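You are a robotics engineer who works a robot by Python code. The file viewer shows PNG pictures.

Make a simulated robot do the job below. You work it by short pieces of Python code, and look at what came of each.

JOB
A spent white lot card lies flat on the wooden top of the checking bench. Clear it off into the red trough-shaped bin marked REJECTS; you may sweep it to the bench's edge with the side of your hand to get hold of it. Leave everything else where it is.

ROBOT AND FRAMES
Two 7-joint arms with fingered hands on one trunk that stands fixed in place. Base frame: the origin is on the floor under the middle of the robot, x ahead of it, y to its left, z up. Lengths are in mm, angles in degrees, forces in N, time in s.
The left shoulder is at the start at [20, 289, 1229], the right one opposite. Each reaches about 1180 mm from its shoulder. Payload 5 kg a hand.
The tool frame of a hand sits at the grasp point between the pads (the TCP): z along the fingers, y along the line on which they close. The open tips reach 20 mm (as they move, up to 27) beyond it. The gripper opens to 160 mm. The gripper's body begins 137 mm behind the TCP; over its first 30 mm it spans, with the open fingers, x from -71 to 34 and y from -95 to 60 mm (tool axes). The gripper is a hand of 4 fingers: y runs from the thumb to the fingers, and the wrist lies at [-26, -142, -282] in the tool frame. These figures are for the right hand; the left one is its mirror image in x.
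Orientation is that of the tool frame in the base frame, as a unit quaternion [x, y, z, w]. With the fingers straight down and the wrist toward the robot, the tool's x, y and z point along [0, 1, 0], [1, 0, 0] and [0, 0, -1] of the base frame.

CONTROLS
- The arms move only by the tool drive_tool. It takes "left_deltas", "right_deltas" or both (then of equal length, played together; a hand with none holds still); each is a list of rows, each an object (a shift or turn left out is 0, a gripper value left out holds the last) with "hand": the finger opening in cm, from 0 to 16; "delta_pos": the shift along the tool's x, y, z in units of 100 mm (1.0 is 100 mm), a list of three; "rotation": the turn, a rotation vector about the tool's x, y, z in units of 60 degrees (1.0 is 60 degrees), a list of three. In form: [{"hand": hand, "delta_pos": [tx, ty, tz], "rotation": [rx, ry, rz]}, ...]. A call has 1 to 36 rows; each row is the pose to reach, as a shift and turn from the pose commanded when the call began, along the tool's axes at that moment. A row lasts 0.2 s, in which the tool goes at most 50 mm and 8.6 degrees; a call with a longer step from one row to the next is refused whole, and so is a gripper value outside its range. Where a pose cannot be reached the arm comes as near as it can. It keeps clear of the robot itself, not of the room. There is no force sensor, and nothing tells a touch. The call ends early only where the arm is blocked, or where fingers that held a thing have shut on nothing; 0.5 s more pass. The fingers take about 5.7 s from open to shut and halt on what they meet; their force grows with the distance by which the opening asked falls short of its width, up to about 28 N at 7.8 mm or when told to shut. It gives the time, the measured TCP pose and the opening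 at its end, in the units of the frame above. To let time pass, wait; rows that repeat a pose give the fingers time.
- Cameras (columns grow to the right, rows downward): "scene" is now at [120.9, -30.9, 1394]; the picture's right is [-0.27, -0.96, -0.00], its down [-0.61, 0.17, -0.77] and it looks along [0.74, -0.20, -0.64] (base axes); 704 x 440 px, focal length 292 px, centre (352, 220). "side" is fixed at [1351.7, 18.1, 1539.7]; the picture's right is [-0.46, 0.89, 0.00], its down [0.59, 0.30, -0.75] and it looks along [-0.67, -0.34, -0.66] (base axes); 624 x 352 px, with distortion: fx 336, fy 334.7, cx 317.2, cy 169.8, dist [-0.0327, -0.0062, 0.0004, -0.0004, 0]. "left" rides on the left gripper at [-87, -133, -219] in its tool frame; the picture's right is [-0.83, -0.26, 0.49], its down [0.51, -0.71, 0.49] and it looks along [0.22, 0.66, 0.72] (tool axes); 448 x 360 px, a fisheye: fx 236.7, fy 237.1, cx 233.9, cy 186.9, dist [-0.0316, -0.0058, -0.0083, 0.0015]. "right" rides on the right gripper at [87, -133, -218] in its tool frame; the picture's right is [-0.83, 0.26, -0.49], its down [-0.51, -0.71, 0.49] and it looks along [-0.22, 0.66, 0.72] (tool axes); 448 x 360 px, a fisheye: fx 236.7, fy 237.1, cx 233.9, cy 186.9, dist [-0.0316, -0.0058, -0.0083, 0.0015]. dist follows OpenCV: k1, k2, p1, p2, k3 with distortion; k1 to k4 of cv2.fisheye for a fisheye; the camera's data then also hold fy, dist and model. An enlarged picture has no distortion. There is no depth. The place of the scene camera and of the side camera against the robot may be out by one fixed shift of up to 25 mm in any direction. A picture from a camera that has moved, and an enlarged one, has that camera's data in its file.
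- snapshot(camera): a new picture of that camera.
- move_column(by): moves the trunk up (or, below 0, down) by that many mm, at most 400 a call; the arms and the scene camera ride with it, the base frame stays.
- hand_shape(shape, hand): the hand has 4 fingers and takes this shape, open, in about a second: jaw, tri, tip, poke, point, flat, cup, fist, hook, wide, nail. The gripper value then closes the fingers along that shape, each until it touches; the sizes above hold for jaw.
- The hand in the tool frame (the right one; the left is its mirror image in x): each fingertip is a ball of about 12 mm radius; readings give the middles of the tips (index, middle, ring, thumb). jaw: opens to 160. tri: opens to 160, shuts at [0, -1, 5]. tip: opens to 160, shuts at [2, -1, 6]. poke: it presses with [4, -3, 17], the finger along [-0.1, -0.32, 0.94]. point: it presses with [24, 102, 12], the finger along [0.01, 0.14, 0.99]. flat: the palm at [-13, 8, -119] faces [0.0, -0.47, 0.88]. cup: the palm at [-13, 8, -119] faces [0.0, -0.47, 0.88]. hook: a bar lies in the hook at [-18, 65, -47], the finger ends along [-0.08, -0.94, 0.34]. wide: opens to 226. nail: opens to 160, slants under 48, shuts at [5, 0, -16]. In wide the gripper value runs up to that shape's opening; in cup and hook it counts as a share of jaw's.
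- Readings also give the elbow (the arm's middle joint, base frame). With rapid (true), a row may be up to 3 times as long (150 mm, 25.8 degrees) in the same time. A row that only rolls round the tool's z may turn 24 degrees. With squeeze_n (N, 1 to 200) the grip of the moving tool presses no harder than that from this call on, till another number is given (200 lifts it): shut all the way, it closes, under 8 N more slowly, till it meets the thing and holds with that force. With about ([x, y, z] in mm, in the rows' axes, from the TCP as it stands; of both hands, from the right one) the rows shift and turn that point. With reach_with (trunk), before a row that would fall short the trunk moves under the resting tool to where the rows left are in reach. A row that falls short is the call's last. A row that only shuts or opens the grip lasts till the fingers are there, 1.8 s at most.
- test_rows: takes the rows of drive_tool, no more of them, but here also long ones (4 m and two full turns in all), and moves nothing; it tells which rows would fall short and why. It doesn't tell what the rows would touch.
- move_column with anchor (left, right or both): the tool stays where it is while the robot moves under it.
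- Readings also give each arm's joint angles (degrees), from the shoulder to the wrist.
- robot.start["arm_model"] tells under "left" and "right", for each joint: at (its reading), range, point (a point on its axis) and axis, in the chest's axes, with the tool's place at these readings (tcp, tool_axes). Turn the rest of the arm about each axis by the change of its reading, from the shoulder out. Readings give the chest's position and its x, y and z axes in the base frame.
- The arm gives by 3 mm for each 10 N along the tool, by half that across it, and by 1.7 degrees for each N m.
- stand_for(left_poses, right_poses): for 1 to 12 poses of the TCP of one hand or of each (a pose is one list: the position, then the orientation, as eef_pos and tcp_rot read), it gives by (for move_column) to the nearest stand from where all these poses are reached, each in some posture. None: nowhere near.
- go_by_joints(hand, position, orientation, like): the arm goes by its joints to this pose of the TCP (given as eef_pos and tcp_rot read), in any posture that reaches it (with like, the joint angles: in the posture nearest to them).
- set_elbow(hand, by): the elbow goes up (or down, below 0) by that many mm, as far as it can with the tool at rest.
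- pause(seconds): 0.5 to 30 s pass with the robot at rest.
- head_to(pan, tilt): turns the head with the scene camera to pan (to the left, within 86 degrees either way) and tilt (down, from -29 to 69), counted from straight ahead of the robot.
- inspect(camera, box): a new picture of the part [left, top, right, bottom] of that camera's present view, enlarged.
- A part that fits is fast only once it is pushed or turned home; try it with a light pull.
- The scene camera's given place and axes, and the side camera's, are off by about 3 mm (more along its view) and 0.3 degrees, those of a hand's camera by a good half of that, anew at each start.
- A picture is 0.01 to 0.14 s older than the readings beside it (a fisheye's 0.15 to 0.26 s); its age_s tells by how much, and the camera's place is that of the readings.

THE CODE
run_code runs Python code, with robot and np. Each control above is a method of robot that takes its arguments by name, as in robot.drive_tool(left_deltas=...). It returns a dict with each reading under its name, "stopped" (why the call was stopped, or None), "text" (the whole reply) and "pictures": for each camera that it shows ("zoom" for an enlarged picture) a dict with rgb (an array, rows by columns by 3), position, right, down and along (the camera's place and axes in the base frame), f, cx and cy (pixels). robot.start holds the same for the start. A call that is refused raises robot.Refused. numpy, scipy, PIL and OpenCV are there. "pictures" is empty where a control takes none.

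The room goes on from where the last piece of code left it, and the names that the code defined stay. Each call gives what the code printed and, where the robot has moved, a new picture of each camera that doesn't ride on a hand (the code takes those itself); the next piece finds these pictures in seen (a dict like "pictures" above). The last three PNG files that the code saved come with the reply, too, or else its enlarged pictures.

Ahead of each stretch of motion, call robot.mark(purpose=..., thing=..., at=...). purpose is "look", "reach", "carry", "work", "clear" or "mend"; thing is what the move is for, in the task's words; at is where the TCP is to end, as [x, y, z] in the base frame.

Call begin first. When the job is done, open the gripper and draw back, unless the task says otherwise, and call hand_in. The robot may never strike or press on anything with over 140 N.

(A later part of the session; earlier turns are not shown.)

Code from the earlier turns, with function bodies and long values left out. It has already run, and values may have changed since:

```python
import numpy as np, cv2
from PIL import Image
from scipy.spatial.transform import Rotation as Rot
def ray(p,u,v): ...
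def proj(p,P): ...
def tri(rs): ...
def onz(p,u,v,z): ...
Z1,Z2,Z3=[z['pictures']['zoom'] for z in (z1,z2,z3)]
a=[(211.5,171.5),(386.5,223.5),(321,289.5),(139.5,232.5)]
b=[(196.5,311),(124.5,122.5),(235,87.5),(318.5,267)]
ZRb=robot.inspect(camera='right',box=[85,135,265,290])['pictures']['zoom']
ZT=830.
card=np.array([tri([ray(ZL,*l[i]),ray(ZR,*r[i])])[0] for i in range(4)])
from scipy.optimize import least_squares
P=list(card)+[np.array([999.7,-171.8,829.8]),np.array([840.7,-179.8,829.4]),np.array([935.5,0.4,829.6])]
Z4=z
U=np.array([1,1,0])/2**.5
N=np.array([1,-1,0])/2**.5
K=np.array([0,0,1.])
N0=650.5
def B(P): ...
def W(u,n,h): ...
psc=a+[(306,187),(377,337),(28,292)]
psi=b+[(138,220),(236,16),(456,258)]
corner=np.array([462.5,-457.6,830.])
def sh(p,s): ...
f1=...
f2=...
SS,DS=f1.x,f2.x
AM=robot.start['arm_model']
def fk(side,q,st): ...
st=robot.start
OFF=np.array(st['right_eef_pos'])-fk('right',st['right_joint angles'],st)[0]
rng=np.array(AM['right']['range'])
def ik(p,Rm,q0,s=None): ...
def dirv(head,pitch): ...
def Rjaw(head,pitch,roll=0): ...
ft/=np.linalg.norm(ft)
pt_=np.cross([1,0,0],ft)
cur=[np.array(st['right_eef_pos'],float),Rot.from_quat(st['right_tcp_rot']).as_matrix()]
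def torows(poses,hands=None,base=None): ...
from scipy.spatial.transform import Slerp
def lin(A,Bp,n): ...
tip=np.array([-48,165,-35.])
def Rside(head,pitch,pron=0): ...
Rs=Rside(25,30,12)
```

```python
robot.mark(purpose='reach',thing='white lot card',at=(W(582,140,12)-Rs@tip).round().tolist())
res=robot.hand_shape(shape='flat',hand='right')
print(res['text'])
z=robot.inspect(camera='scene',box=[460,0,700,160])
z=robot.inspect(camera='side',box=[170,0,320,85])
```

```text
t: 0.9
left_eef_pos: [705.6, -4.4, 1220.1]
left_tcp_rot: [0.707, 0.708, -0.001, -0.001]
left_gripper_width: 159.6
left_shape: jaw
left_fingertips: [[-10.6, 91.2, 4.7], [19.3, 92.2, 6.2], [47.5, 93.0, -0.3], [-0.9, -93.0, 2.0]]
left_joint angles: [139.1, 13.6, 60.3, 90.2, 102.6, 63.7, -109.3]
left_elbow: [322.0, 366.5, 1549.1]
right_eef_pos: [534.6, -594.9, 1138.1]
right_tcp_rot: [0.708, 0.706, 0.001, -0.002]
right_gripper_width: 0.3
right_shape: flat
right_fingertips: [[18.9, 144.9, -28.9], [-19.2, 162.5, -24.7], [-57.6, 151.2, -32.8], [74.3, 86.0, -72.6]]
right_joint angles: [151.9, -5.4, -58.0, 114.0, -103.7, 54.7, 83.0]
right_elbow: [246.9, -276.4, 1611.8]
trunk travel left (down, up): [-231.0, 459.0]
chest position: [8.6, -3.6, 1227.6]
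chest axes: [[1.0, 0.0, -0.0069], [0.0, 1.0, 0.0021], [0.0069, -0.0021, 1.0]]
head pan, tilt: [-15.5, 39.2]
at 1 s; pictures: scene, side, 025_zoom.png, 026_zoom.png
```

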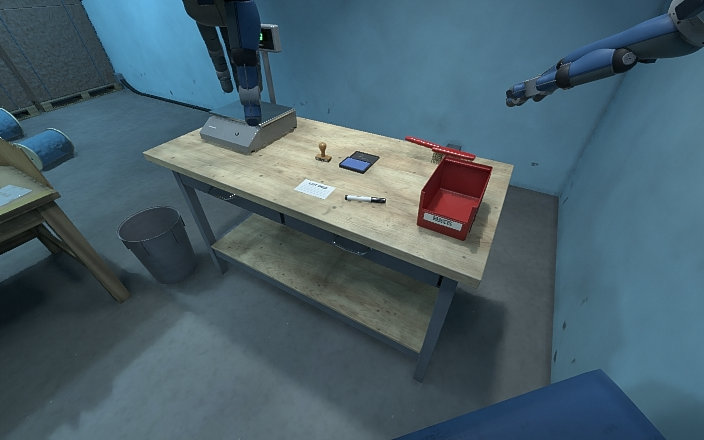

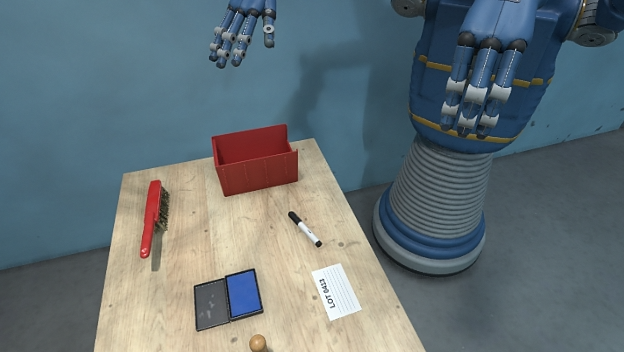

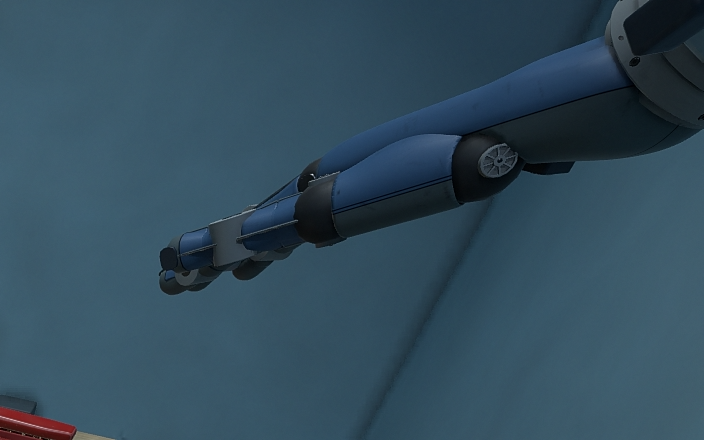

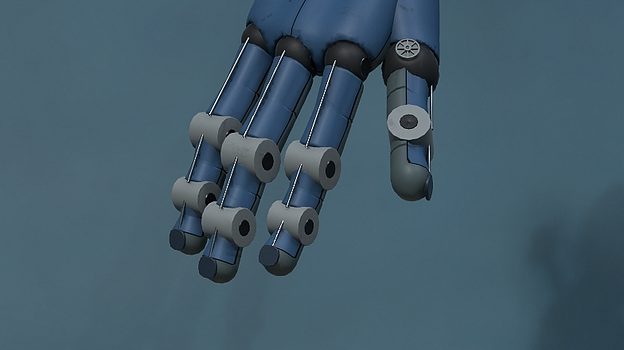

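```python
from scipy.interpolate import CubicSpline, PchipInterpolator
from scipy.spatial.transform import RotationSpline
tip=np.array(res['right_fingertips'][2])
def path(wps,ref=np.zeros(3),vmax=42,wmax=7.5,nmin=3,start=None):
    """wps: (ref point position, R); smooth path from the commanded pose"""
    p0,R0=start or cur
    Ps=np.array([p0+R0@ref]+[w[0] for w in wps]);Rr=Rot.from_matrix([R0]+[w[1] for w in wps])
    d=[max(np.linalg.norm(Ps[i+1]-Ps[i])/vmax,np.degrees((Rr[i+1]*Rr[i].inv()).magnitude())/wmax,1e-3) for i in range(len(wps))]
    s=np.r_[0,np.cumsum(d)]
    cp=PchipInterpolator(s,Ps);rv=PchipInterpolator(s,(Rr[0].inv()*Rr).as_rotvec())
    def at(t):
        Rm=(Rr[0]*Rot.from_rotvec(rv(t))).as_matrix();return cp(t)-Rm@ref,Rm
    ts=np.linspace(0,s[-1],300);ps=[at(t) for t in ts]
    c=np.r_[0,np.cumsum([max(np.linalg.norm(ps[i+1][0]-ps[i][0])/vmax,np.degrees(Rot.from_matrix(ps[i+1][1]@ps[i][1].T).magnitude())/wmax) for i in range(299)])]
    n=max(nmin,int(np.ceil(c[-1]+2)))
    w=np.minimum(1,np.minimum(np.arange(1,n+1),np.arange(n,0,-1))/3);w=np.cumsum(w)/w.sum()
    return [at(np.interp(x*c[-1],c,ts)) for x in w]
last=res
def show(r_):
    p=np.array(r_['right_eef_pos']);Rm=Rot.from_quat(r_['right_tcp_rot']).as_matrix()
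    print('t',r_['t'],'stopped',r_['stopped'],'tcp',B(p),'err',p-cur[0],np.round(np.degrees(Rot.from_matrix(Rm@cur[1].T).as_rotvec()),2).tolist(),'w',r_['right_gripper_width'])
    print(' tips',r_['right_fingertips'],'\n',B(p+np.array(r_['right_fingertips'])@Rm.T).round(1).tolist(),'\n q',r_['right_joint angles'],'chest',r_['chest position'])
def go(poses,hands=None,**kw):
    global last
    r_=robot.drive_tool(right_deltas=torows(poses,hands),**kw);last=r_
    if r_['stopped']:
        print(r_['text']);cur[0]=np.array(r_['right_eef_pos']);cur[1]=Rot.from_quat(r_['right_tcp_rot']).as_matrix()
    else: cur[0],cur[1]=poses[-1][0].copy(),poses[-1][1].copy()
    show(r_);return r_
WR=np.array([-26,-142,-282.]);CAM=np.array([87,-133,-218.])
Rs=Rside(22,29,12)
ps=path([(W(380,170,190),lin(cur,(cur[0],Rs),10)[6][1]),(W(583,140,36),Rs)],ref=tip)
for p,Rm in ps[::2]+ps[-1:]: print(B(p+Rm@tip),B(p+Rm@WR),p+Rm@CAM,B(p+Rm@np.array([-80,-40,-170])))
t=robot.test_rows(right_deltas=torows(ps))['text'];print(len(ps),t)
if t.startswith('every'):
    go(ps)
    z=robot.inspect(camera='scene',box=[270,150,390,225]);A1=z['pictures']['zoom']
    z=robot.inspect(camera='side',box=[260,230,420,320]);A2=z['pictures']['zoom']
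    A3=robot.inspect(camera='left',box=[270,150,360,222])['pictures']['zoom']
```

```text
[ 34.  291.1 338. ] [-153.6   66.3  589.6] [ 407.8 -500.7 1359. ] [-118.5  174.1  475.5]
[ 88.3 267.3 322.3] [-111.    65.1  584. ] [ 439.9 -463.  1369. ] [-70.6 160.5 461. ]
[155.9 240.2 298.5] [-59.3  65.6 567.4] [ 481.1 -421.6 1372.1] [-11.2 145.3 436.3]
[226.1 214.9 269.1] [ -6.4  67.5 539.9] [ 525.  -384.  1364.4] [ 50.6 131.2 403.6]
[298.5 191.9 234.1] [ 48.1  70.3 501.7] [ 571.  -349.1 1345.4] [114.8 118.3 363.4]
[372.3 171.9 194.3] [104.3  73.3 454.2] [ 618.6 -316.1 1315.6] [180.9 106.7 316.8]
[445.8 156.1 148. ] [161.5  77.  397. ] [ 667.2 -285.  1273.6] [247.5  97.5 262.7]
[516.1 145.7  94.1] [217.8  82.1 330.8] [ 715.5 -256.4 1219.8] [312.2  91.9 201. ]
[572.1 140.7  45.9] [263.8  87.  272.1] [ 755.2 -233.9 1169.4] [364.4  89.7 146.6]
[583. 140.  36.] [273.   88.1 260.2] [ 763.  -229.5 1158.9] [374.6  89.5 135.6]
18 every row is in reach
right fingertips at the last pose, as now bent (base frame): [[990.0, -114.0, 934.0], [993.0, -125.0, 893.0], [969.0, -147.0, 869.0], [956.0, -127.0, 1018.0]]
t 5.8 stopped None tcp [545.2   4.3 126.1] err [-1.9 -0.5  1.9] [-0.43, 0.05, -0.21] w 0.3
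 tips [[21.1, 153.0, -39.3], [-19.4, 168.8, -30.8], [-56.7, 156.8, -37.5], [66.3, 89.6, -75.7]] 
 [[618.3, 144.6, 107.3], [611.6, 151.1, 64.0], [581.0, 146.9, 39.0], [582.8, 121.0, 181.9]] 
 q [116.7, -8.9, -16.2, 81.9, -70.4, 56.3, 139.5] chest [11.4, -1.4, 1228.8]
at 6 s; pictures: scene, side, 030_zoom.png, 031_zoom.png, 032_zoom.png
```

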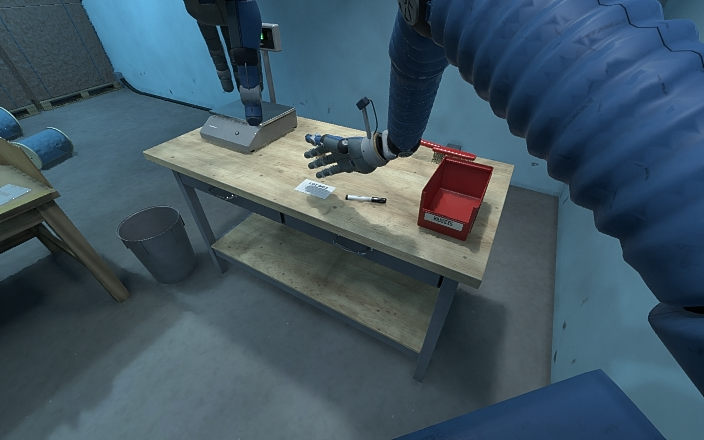

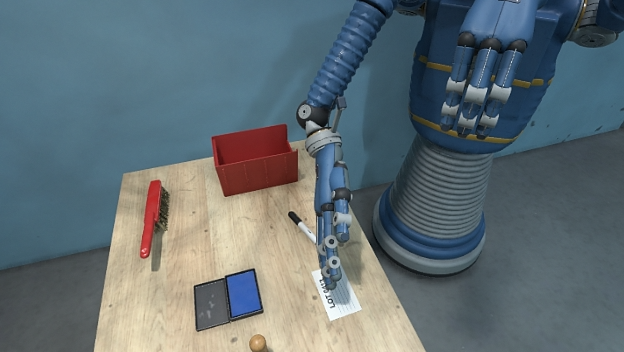

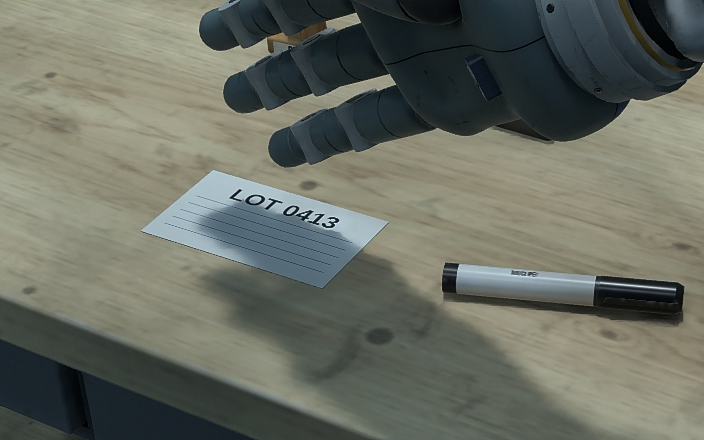

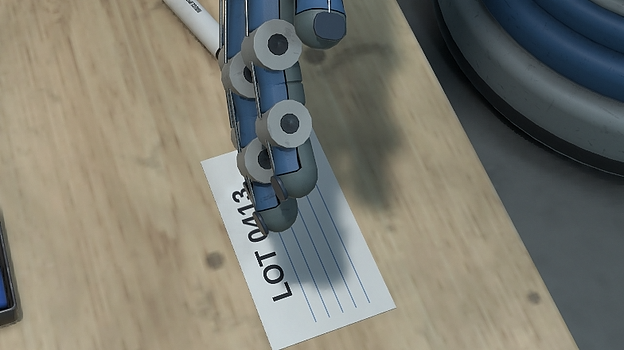

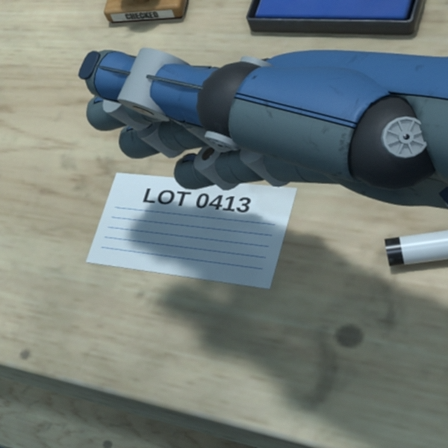

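```python
tip=np.array(last['right_fingertips'][2])
def tipsW(r_):
    return np.array(r_['right_eef_pos'])+np.array(r_['right_fingertips'])@Rot.from_quat(r_['right_tcp_rot']).as_matrix().T
def overlay(p,r_,name,extra=None,sc=2):
    im=cv2.resize(p['rgb'],None,fx=sc,fy=sc,interpolation=cv2.INTER_CUBIC)
    for T in tipsW(r_):
        c=proj(p,T)[0];rad=12*p['f']/((T-p['position'])@p['along'])
        cv2.circle(im,tuple(np.round(c*sc).astype(int)),int(rad*sc),(255,255,0),1)
    if extra is not None:
        for c in proj(p,extra): cv2.drawMarker(im,tuple(np.round(c*sc).astype(int)),(255,0,0),0,10,1)
    Image.fromarray(im).save(name)
overlay(sh(A1,SS),last,'o1.png',card);overlay(sh(A2,DS),last,'o2.png',card);overlay(A3,last,'o3.png',card)
```

```text
at 6 s; pictures: o1.png, o2.png, o3.png
```

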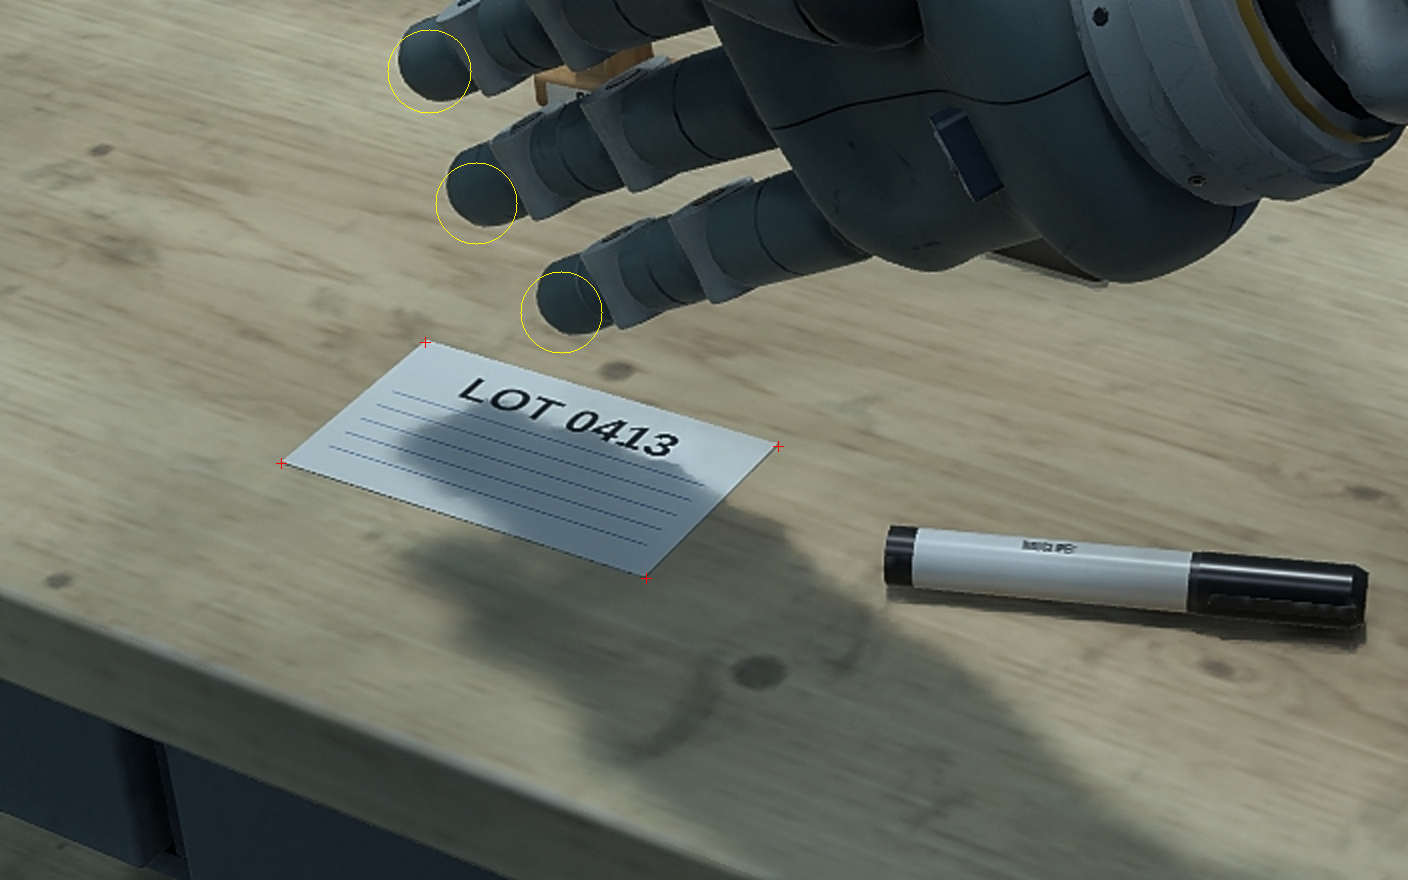

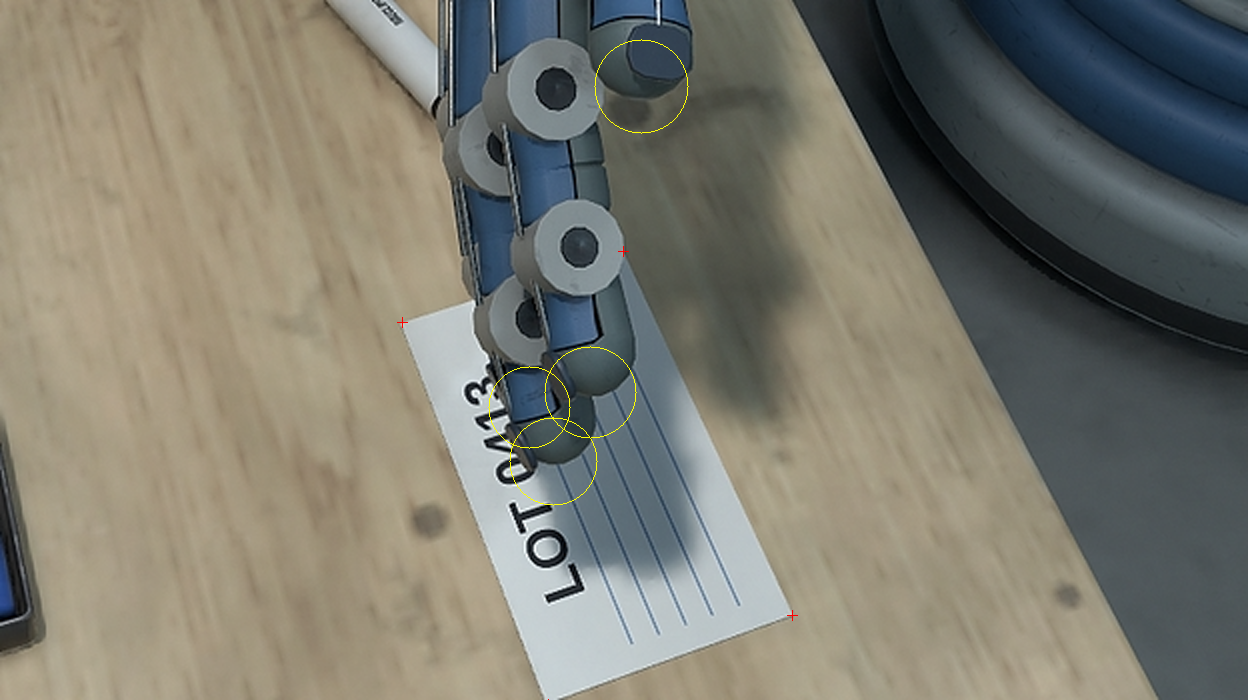

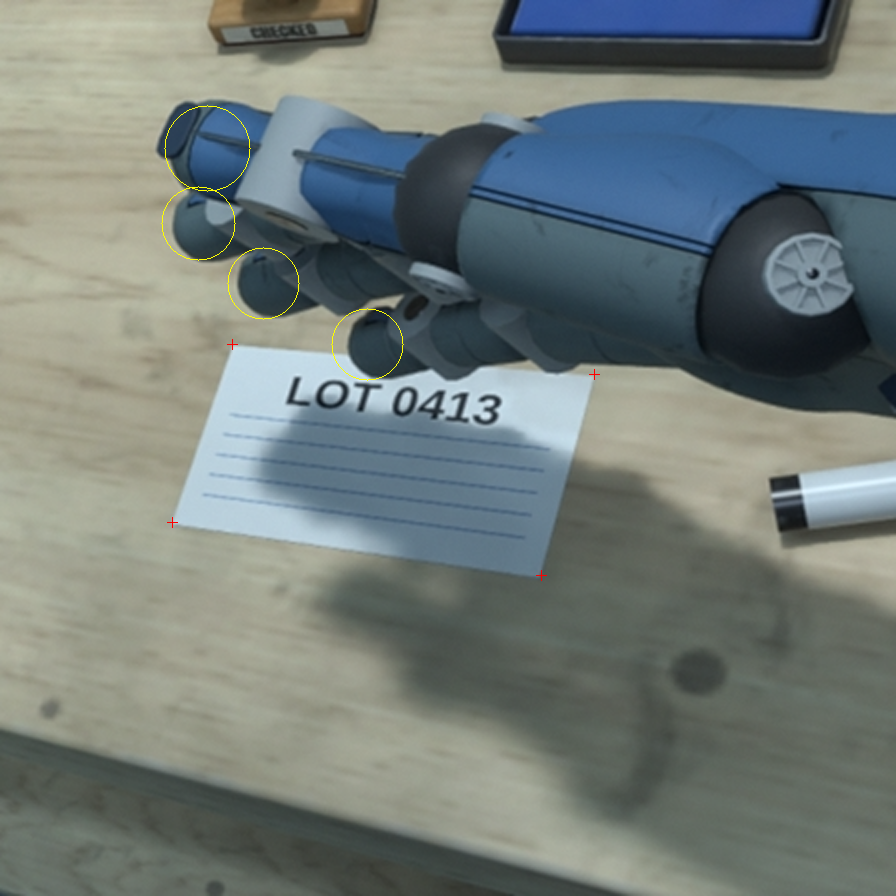

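```python
def shift(du,dn,dh,n):
    d=U*du+N*dn+K*dh
    ts=np.linspace(0,1,n+1)[1:];ts=ts*ts*(3-2*ts) if n>2 else ts
    return [(cur[0]+d*t,cur[1].copy()) for t in ts]
go(shift(4,-4,-34,6))
print('cmd tip',B(cur[0]+cur[1]@tip))
A1=robot.inspect(camera='scene',box=[270,150,390,225])['pictures']['zoom']
A3=robot.inspect(camera='left',box=[270,150,360,222])['pictures']['zoom']
R_=robot.snapshot(camera='right')['pictures']['right'];c=proj(R_,tipsW(last)[2])[0];print(c)
A4=robot.inspect(camera='right',box=[int(c[0]-45),int(c[1]-45),int(c[0]+45),int(c[1]+45)])['pictures']['zoom']
overlay(sh(A1,SS),last,'o1.png',card);overlay(A4,last,'o2.png',card);overlay(A3,last,'o3.png',card)
```

```text
t 7.6 stopped None tcp [547.7  -1.7  92.1] err [-4.4 -0.2  1.9] [-0.32, 0.2, -0.14] w 0.3
 tips [[21.1, 153.0, -39.3], [-19.4, 168.8, -30.8], [-56.7, 156.8, -37.5], [66.3, 89.6, -75.7]] 
 [[621.0, 138.5, 72.8], [614.2, 144.8, 29.5], [583.6, 140.6, 4.5], [585.4, 115.1, 147.5]] 
 q [113.4, -8.5, -15.4, 80.3, -68.7, 55.7, 137.1] chest [11.5, -1.4, 1228.8]
cmd tip [587.7 143.3   2.7]
[304. 158.]
at 8 s; pictures: scene, side, o1.png, o2.png, o3.png
```

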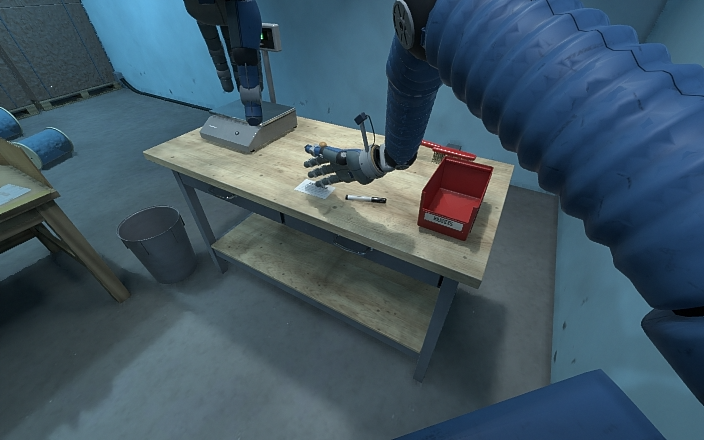

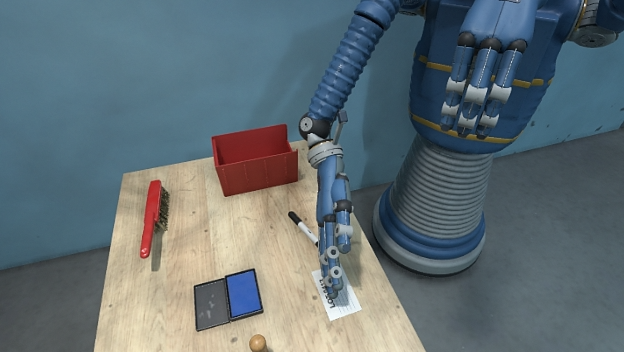

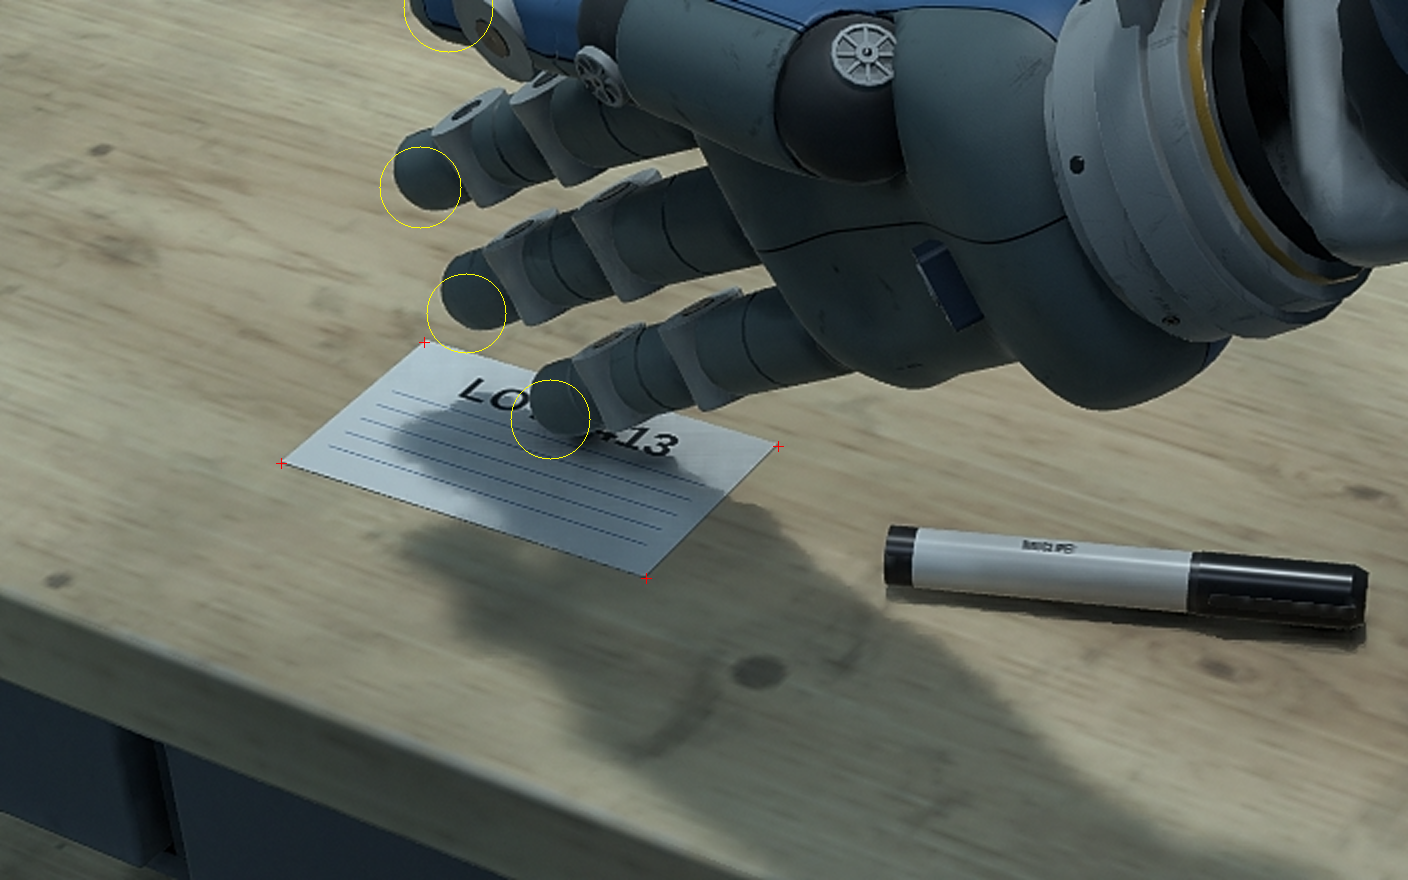

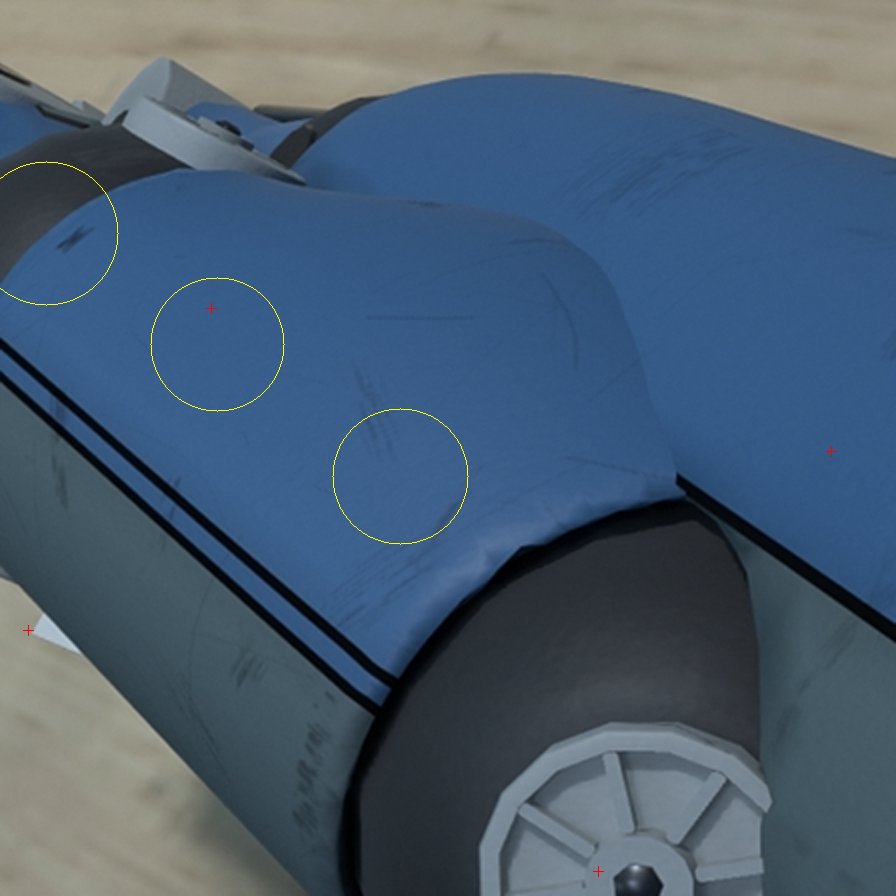

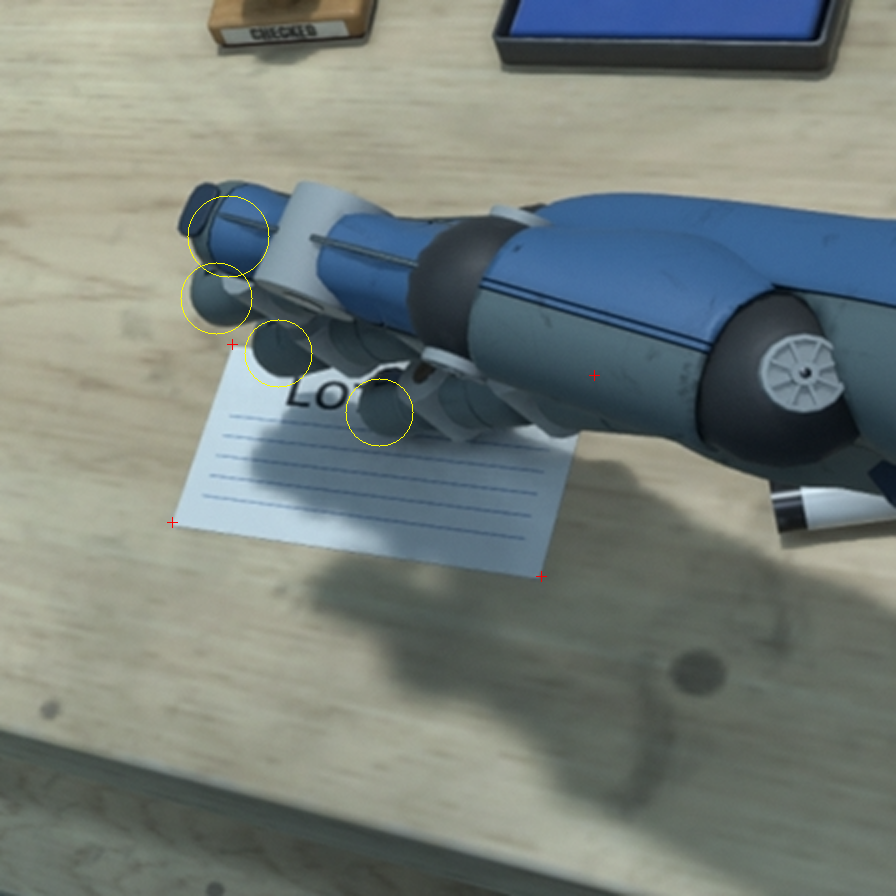

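```python
print(B(tri([ray(sh(A1,SS),568/2,397/2),ray(A3,389/2,404/2)])[0]))
A2=robot.inspect(camera='side',box=[280,260,384,319])['pictures']['zoom']
A5=robot.inspect(camera='scene',box=[290,165,350,202])['pictures']['zoom']
overlay(sh(A2,DS),last,'o2.png',card);overlay(sh(A5,SS),last,'o1.png',card)
R_=robot.snapshot(camera='right')['pictures']['right'];overlay(R_,last,'o3.png',np.array(P))
```

```text
[576.1 139.   15.5]
at 8 s; pictures: o2.png, o1.png, o3.png
```

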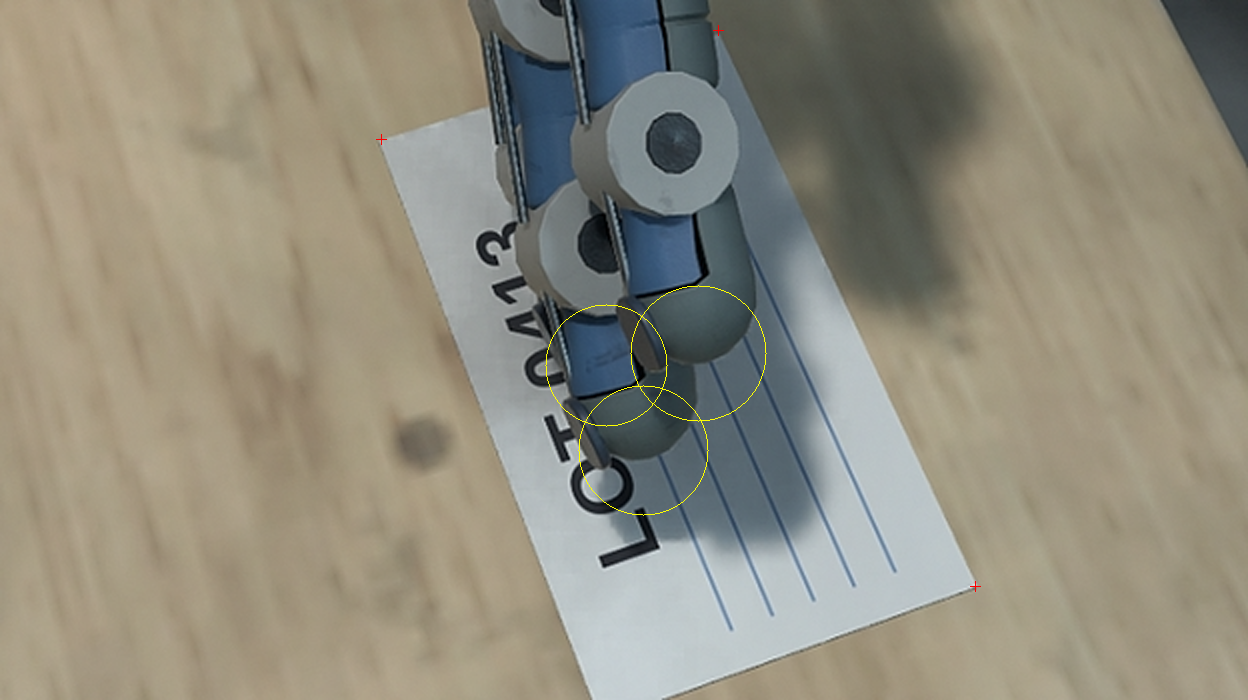

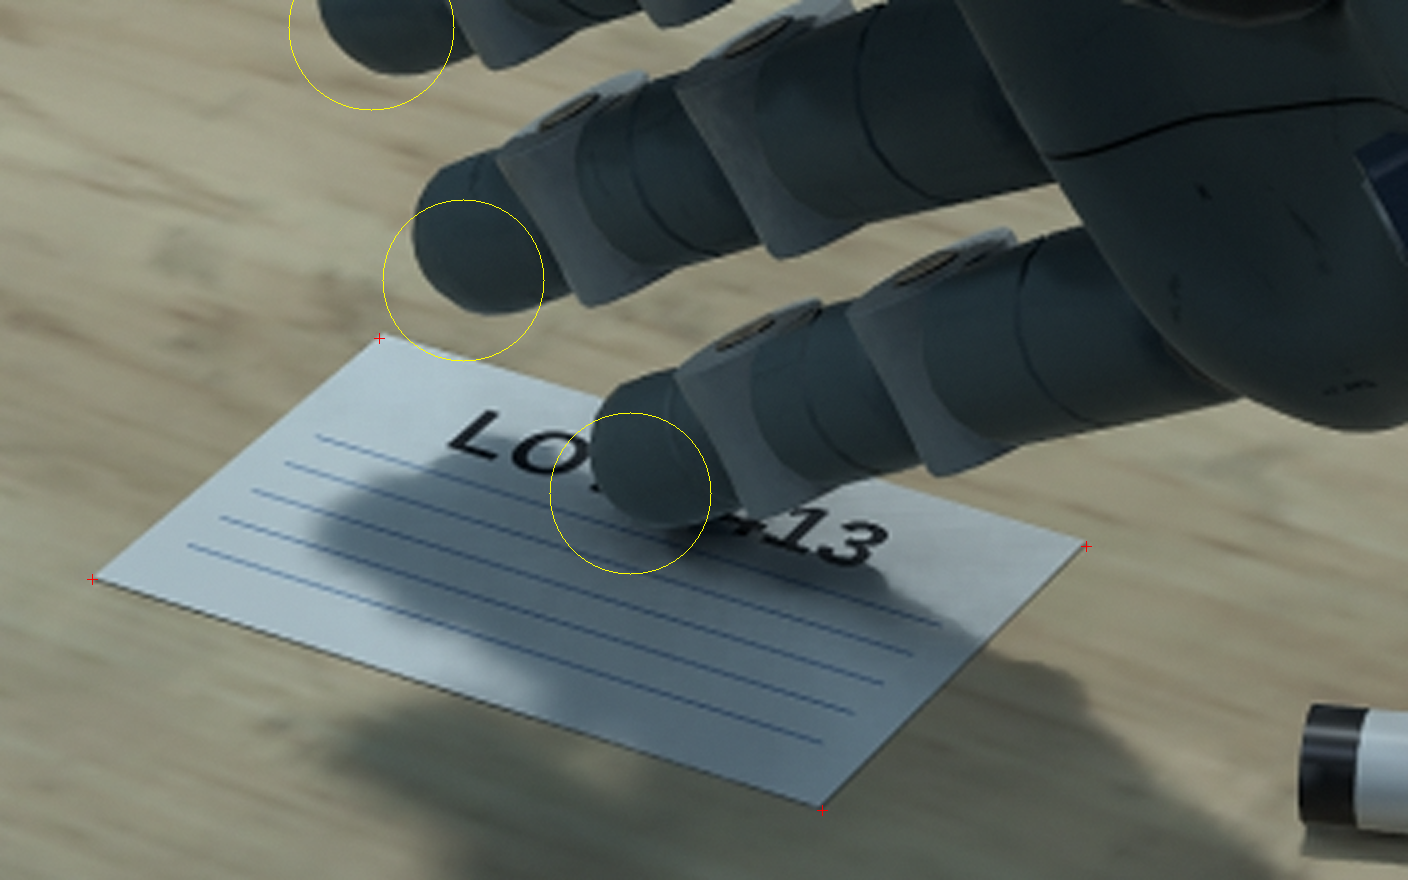

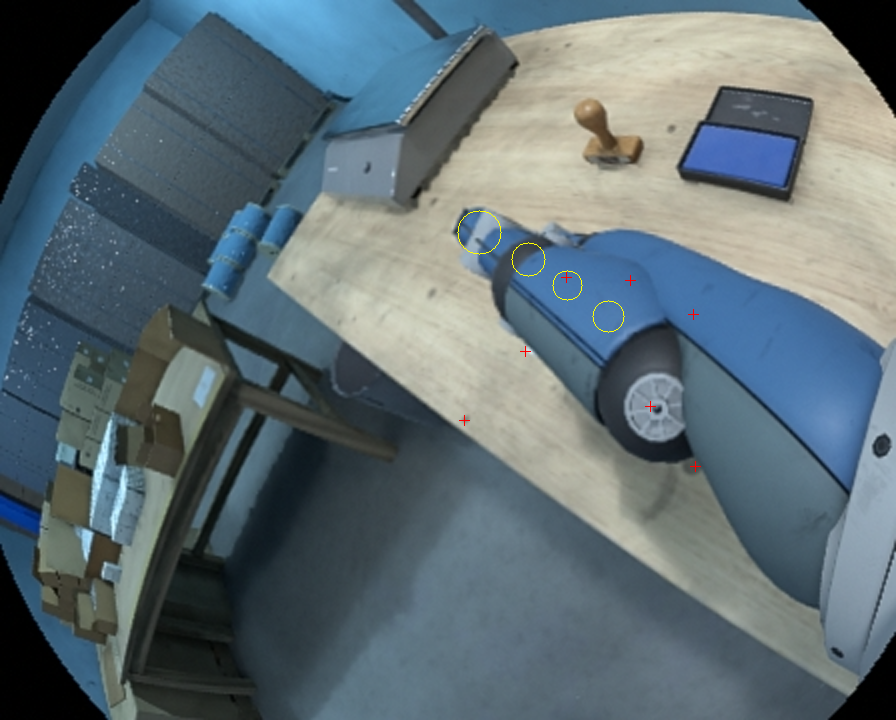

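```python
robot.mark(purpose='work',thing='white lot card',at=(cur[0]-N*118-K*4).round().tolist())
p0=cur[0].copy()
ps=[(p0+N*dn+K*dh,cur[1].copy()) for dn,dh in [(0,-3),(-1,-4),(-6,-4),(-15,-4),(-26,-4),(-38,-4),(-49,-4),(-57,-4),(-60,-4)]]
go(ps)
def look():
    global A1,A2,A3
    A1=sh(robot.inspect(camera='scene',box=[255,160,355,222])['pictures']['zoom'],SS)
    A2=sh(robot.inspect(camera='side',box=[290,235,450,325])['pictures']['zoom'],DS)
    A3=robot.inspect(camera='left',box=[265,170,350,245])['pictures']['zoom']
    overlay(A1,last,'o1.png',np.array(P));overlay(A2,last,'o2.png',np.array(P));overlay(A3,last,'o3.png',np.array(P))
look()
```

```text
t 9.8 stopped None tcp [549.8 -60.3  87.5] err [-1.8  0.3  1.3] [-0.62, -0.11, -0.2] w 0.3
 tips [[21.1, 153.0, -39.3], [-19.4, 168.8, -30.8], [-56.7, 156.8, -37.5], [66.3, 89.6, -75.7]] 
 [[623.0, 80.1, 69.3], [616.1, 86.8, 26.1], [585.6, 82.7, 1.0], [587.4, 56.2, 143.8]] 
 q [117.2, -9.8, -9.5, 89.3, -63.7, 52.7, 128.5] chest [11.2, -1.1, 1228.8]
at 10 s; pictures: scene, side, o1.png, o2.png, o3.png
```

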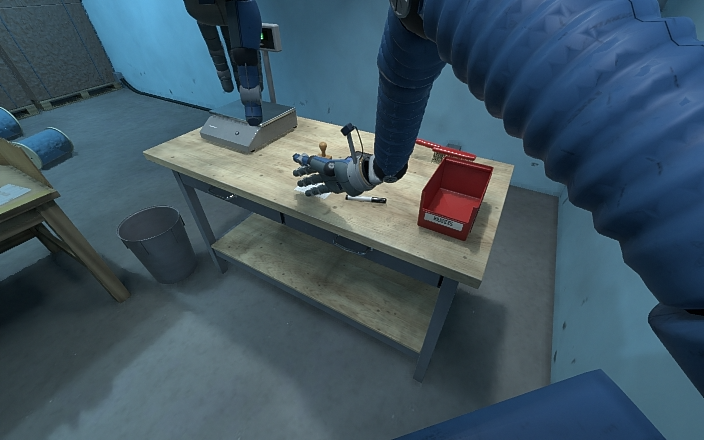

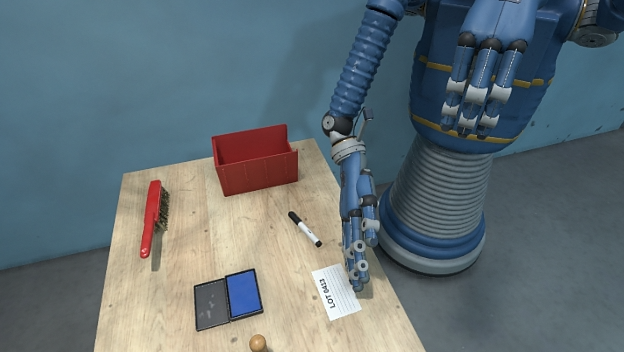

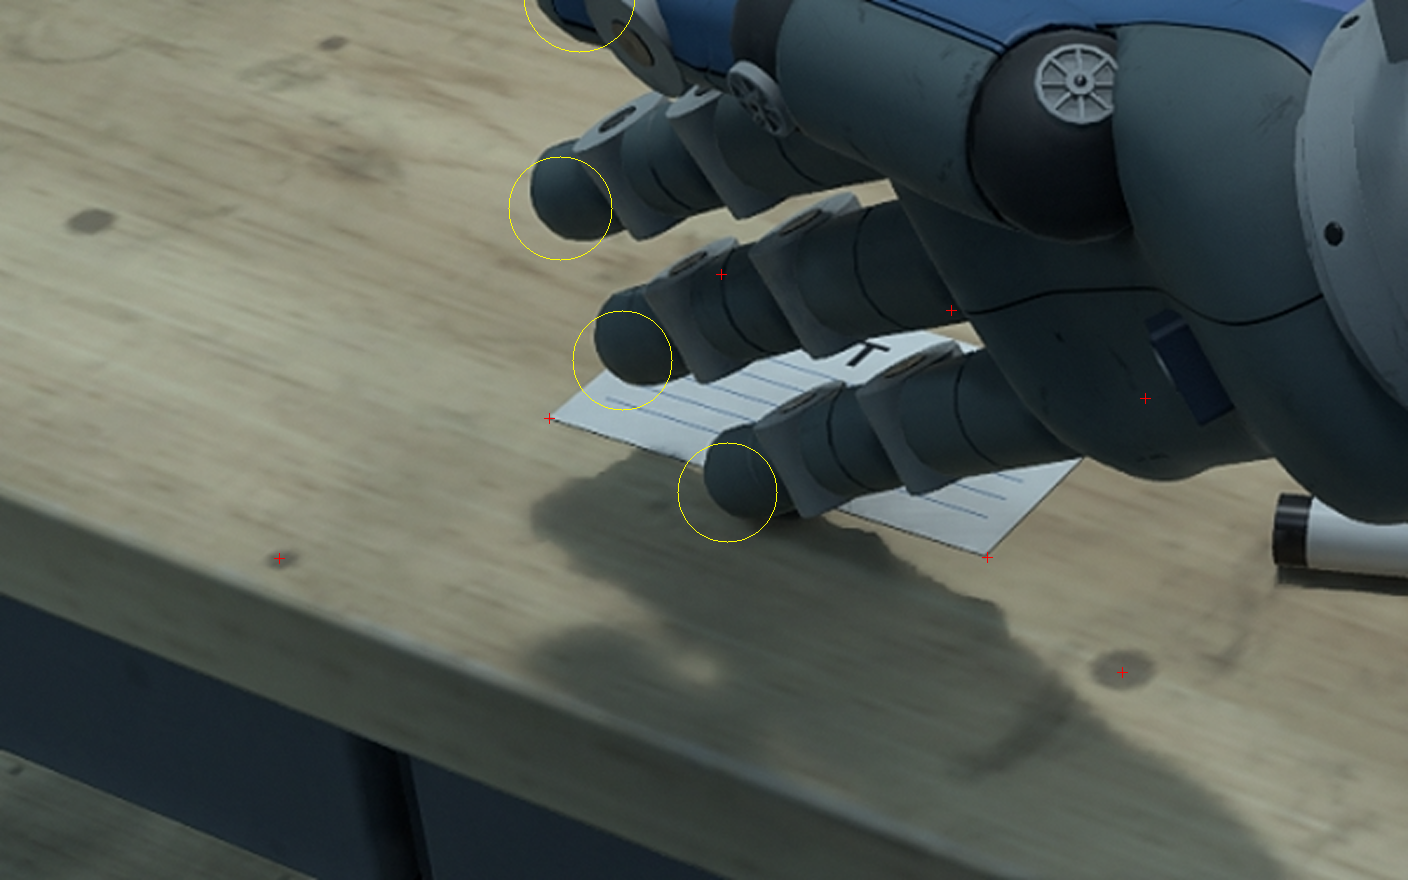

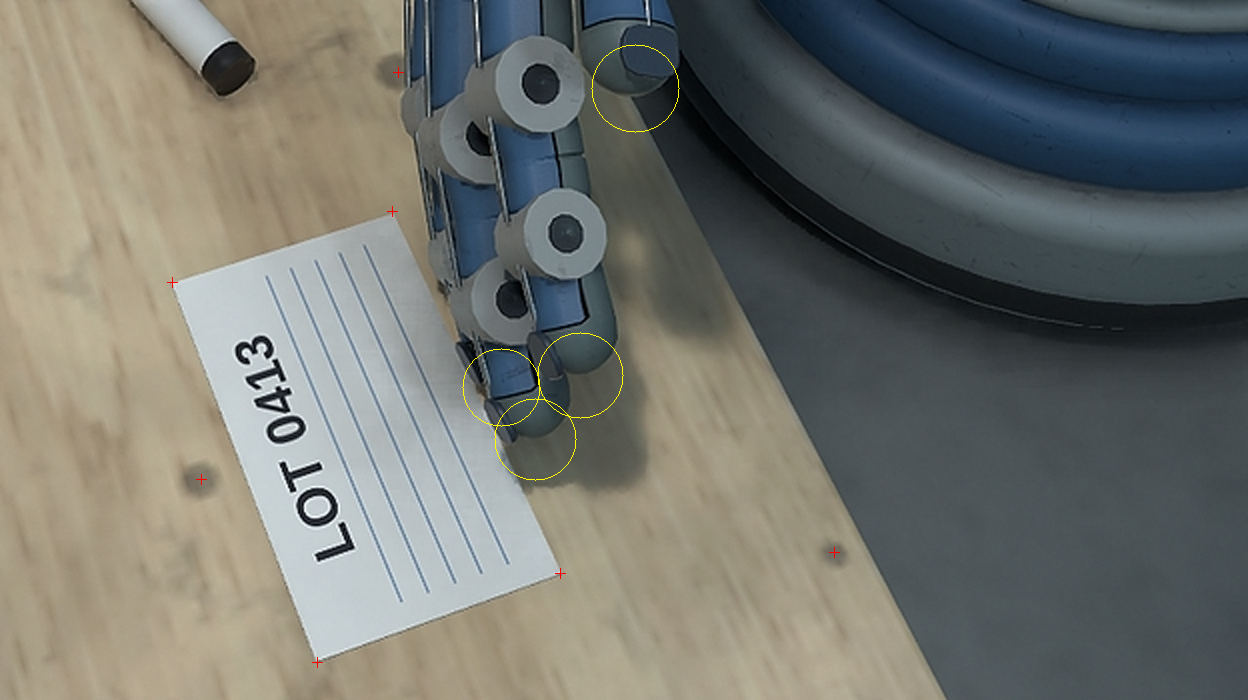

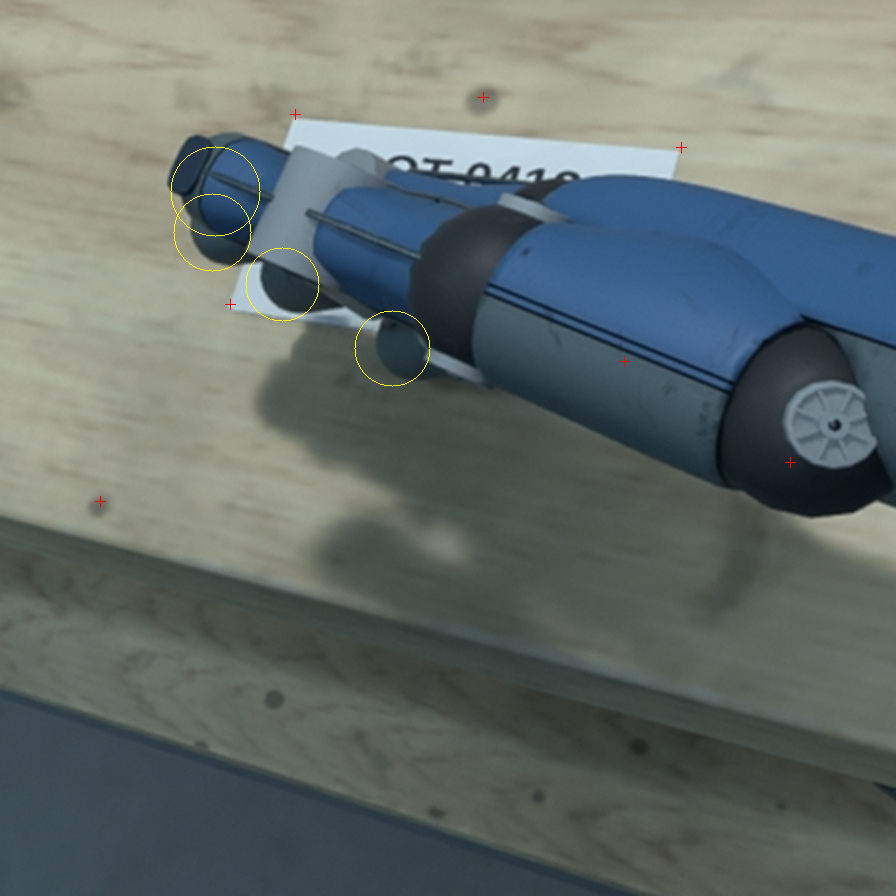

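```python
for nm,s_,d_ in [('index',(578,191),(579,336)),('middle',(641,337),(533,402)),('idxcap',(616,119),(565,233)),('card c',(550,417),(560,574)),('card c',(987,555),(393,214))]:
    X,e=tri([ray(A1,s_[0]/2,s_[1]/2),ray(A2,d_[0]/2,d_[1]/2)]);print(nm,B(X),np.array(e))
print('ring',B(tri([ray(A1,751/2,470/2),ray(A3,409/2,343/2)])[0]))
A5=sh(robot.inspect(camera='scene',box=[293,183,329,205])['pictures']['zoom'],SS)
im=A5['rgb'].astype(float);im=(255*(im/255)**.55).astype(np.uint8);Image.fromarray(im).resize((1408,880),Image.BICUBIC).save('o1.png')
```

```text
index [615.6  78.4  76.7] [0.4 0.4]
middle [609.4  85.9  35.1] [0.5 0.5]
idxcap [599.   76.8 101. ] [0.5 0.5]
card c [643.7  88.7  -0.3] [0.2 0.2]
card c [518.4  92.7   0.2] [0.4 0.4]
ring [576.6  81.2  11.4]
at 10 s; pictures: o1.png
```

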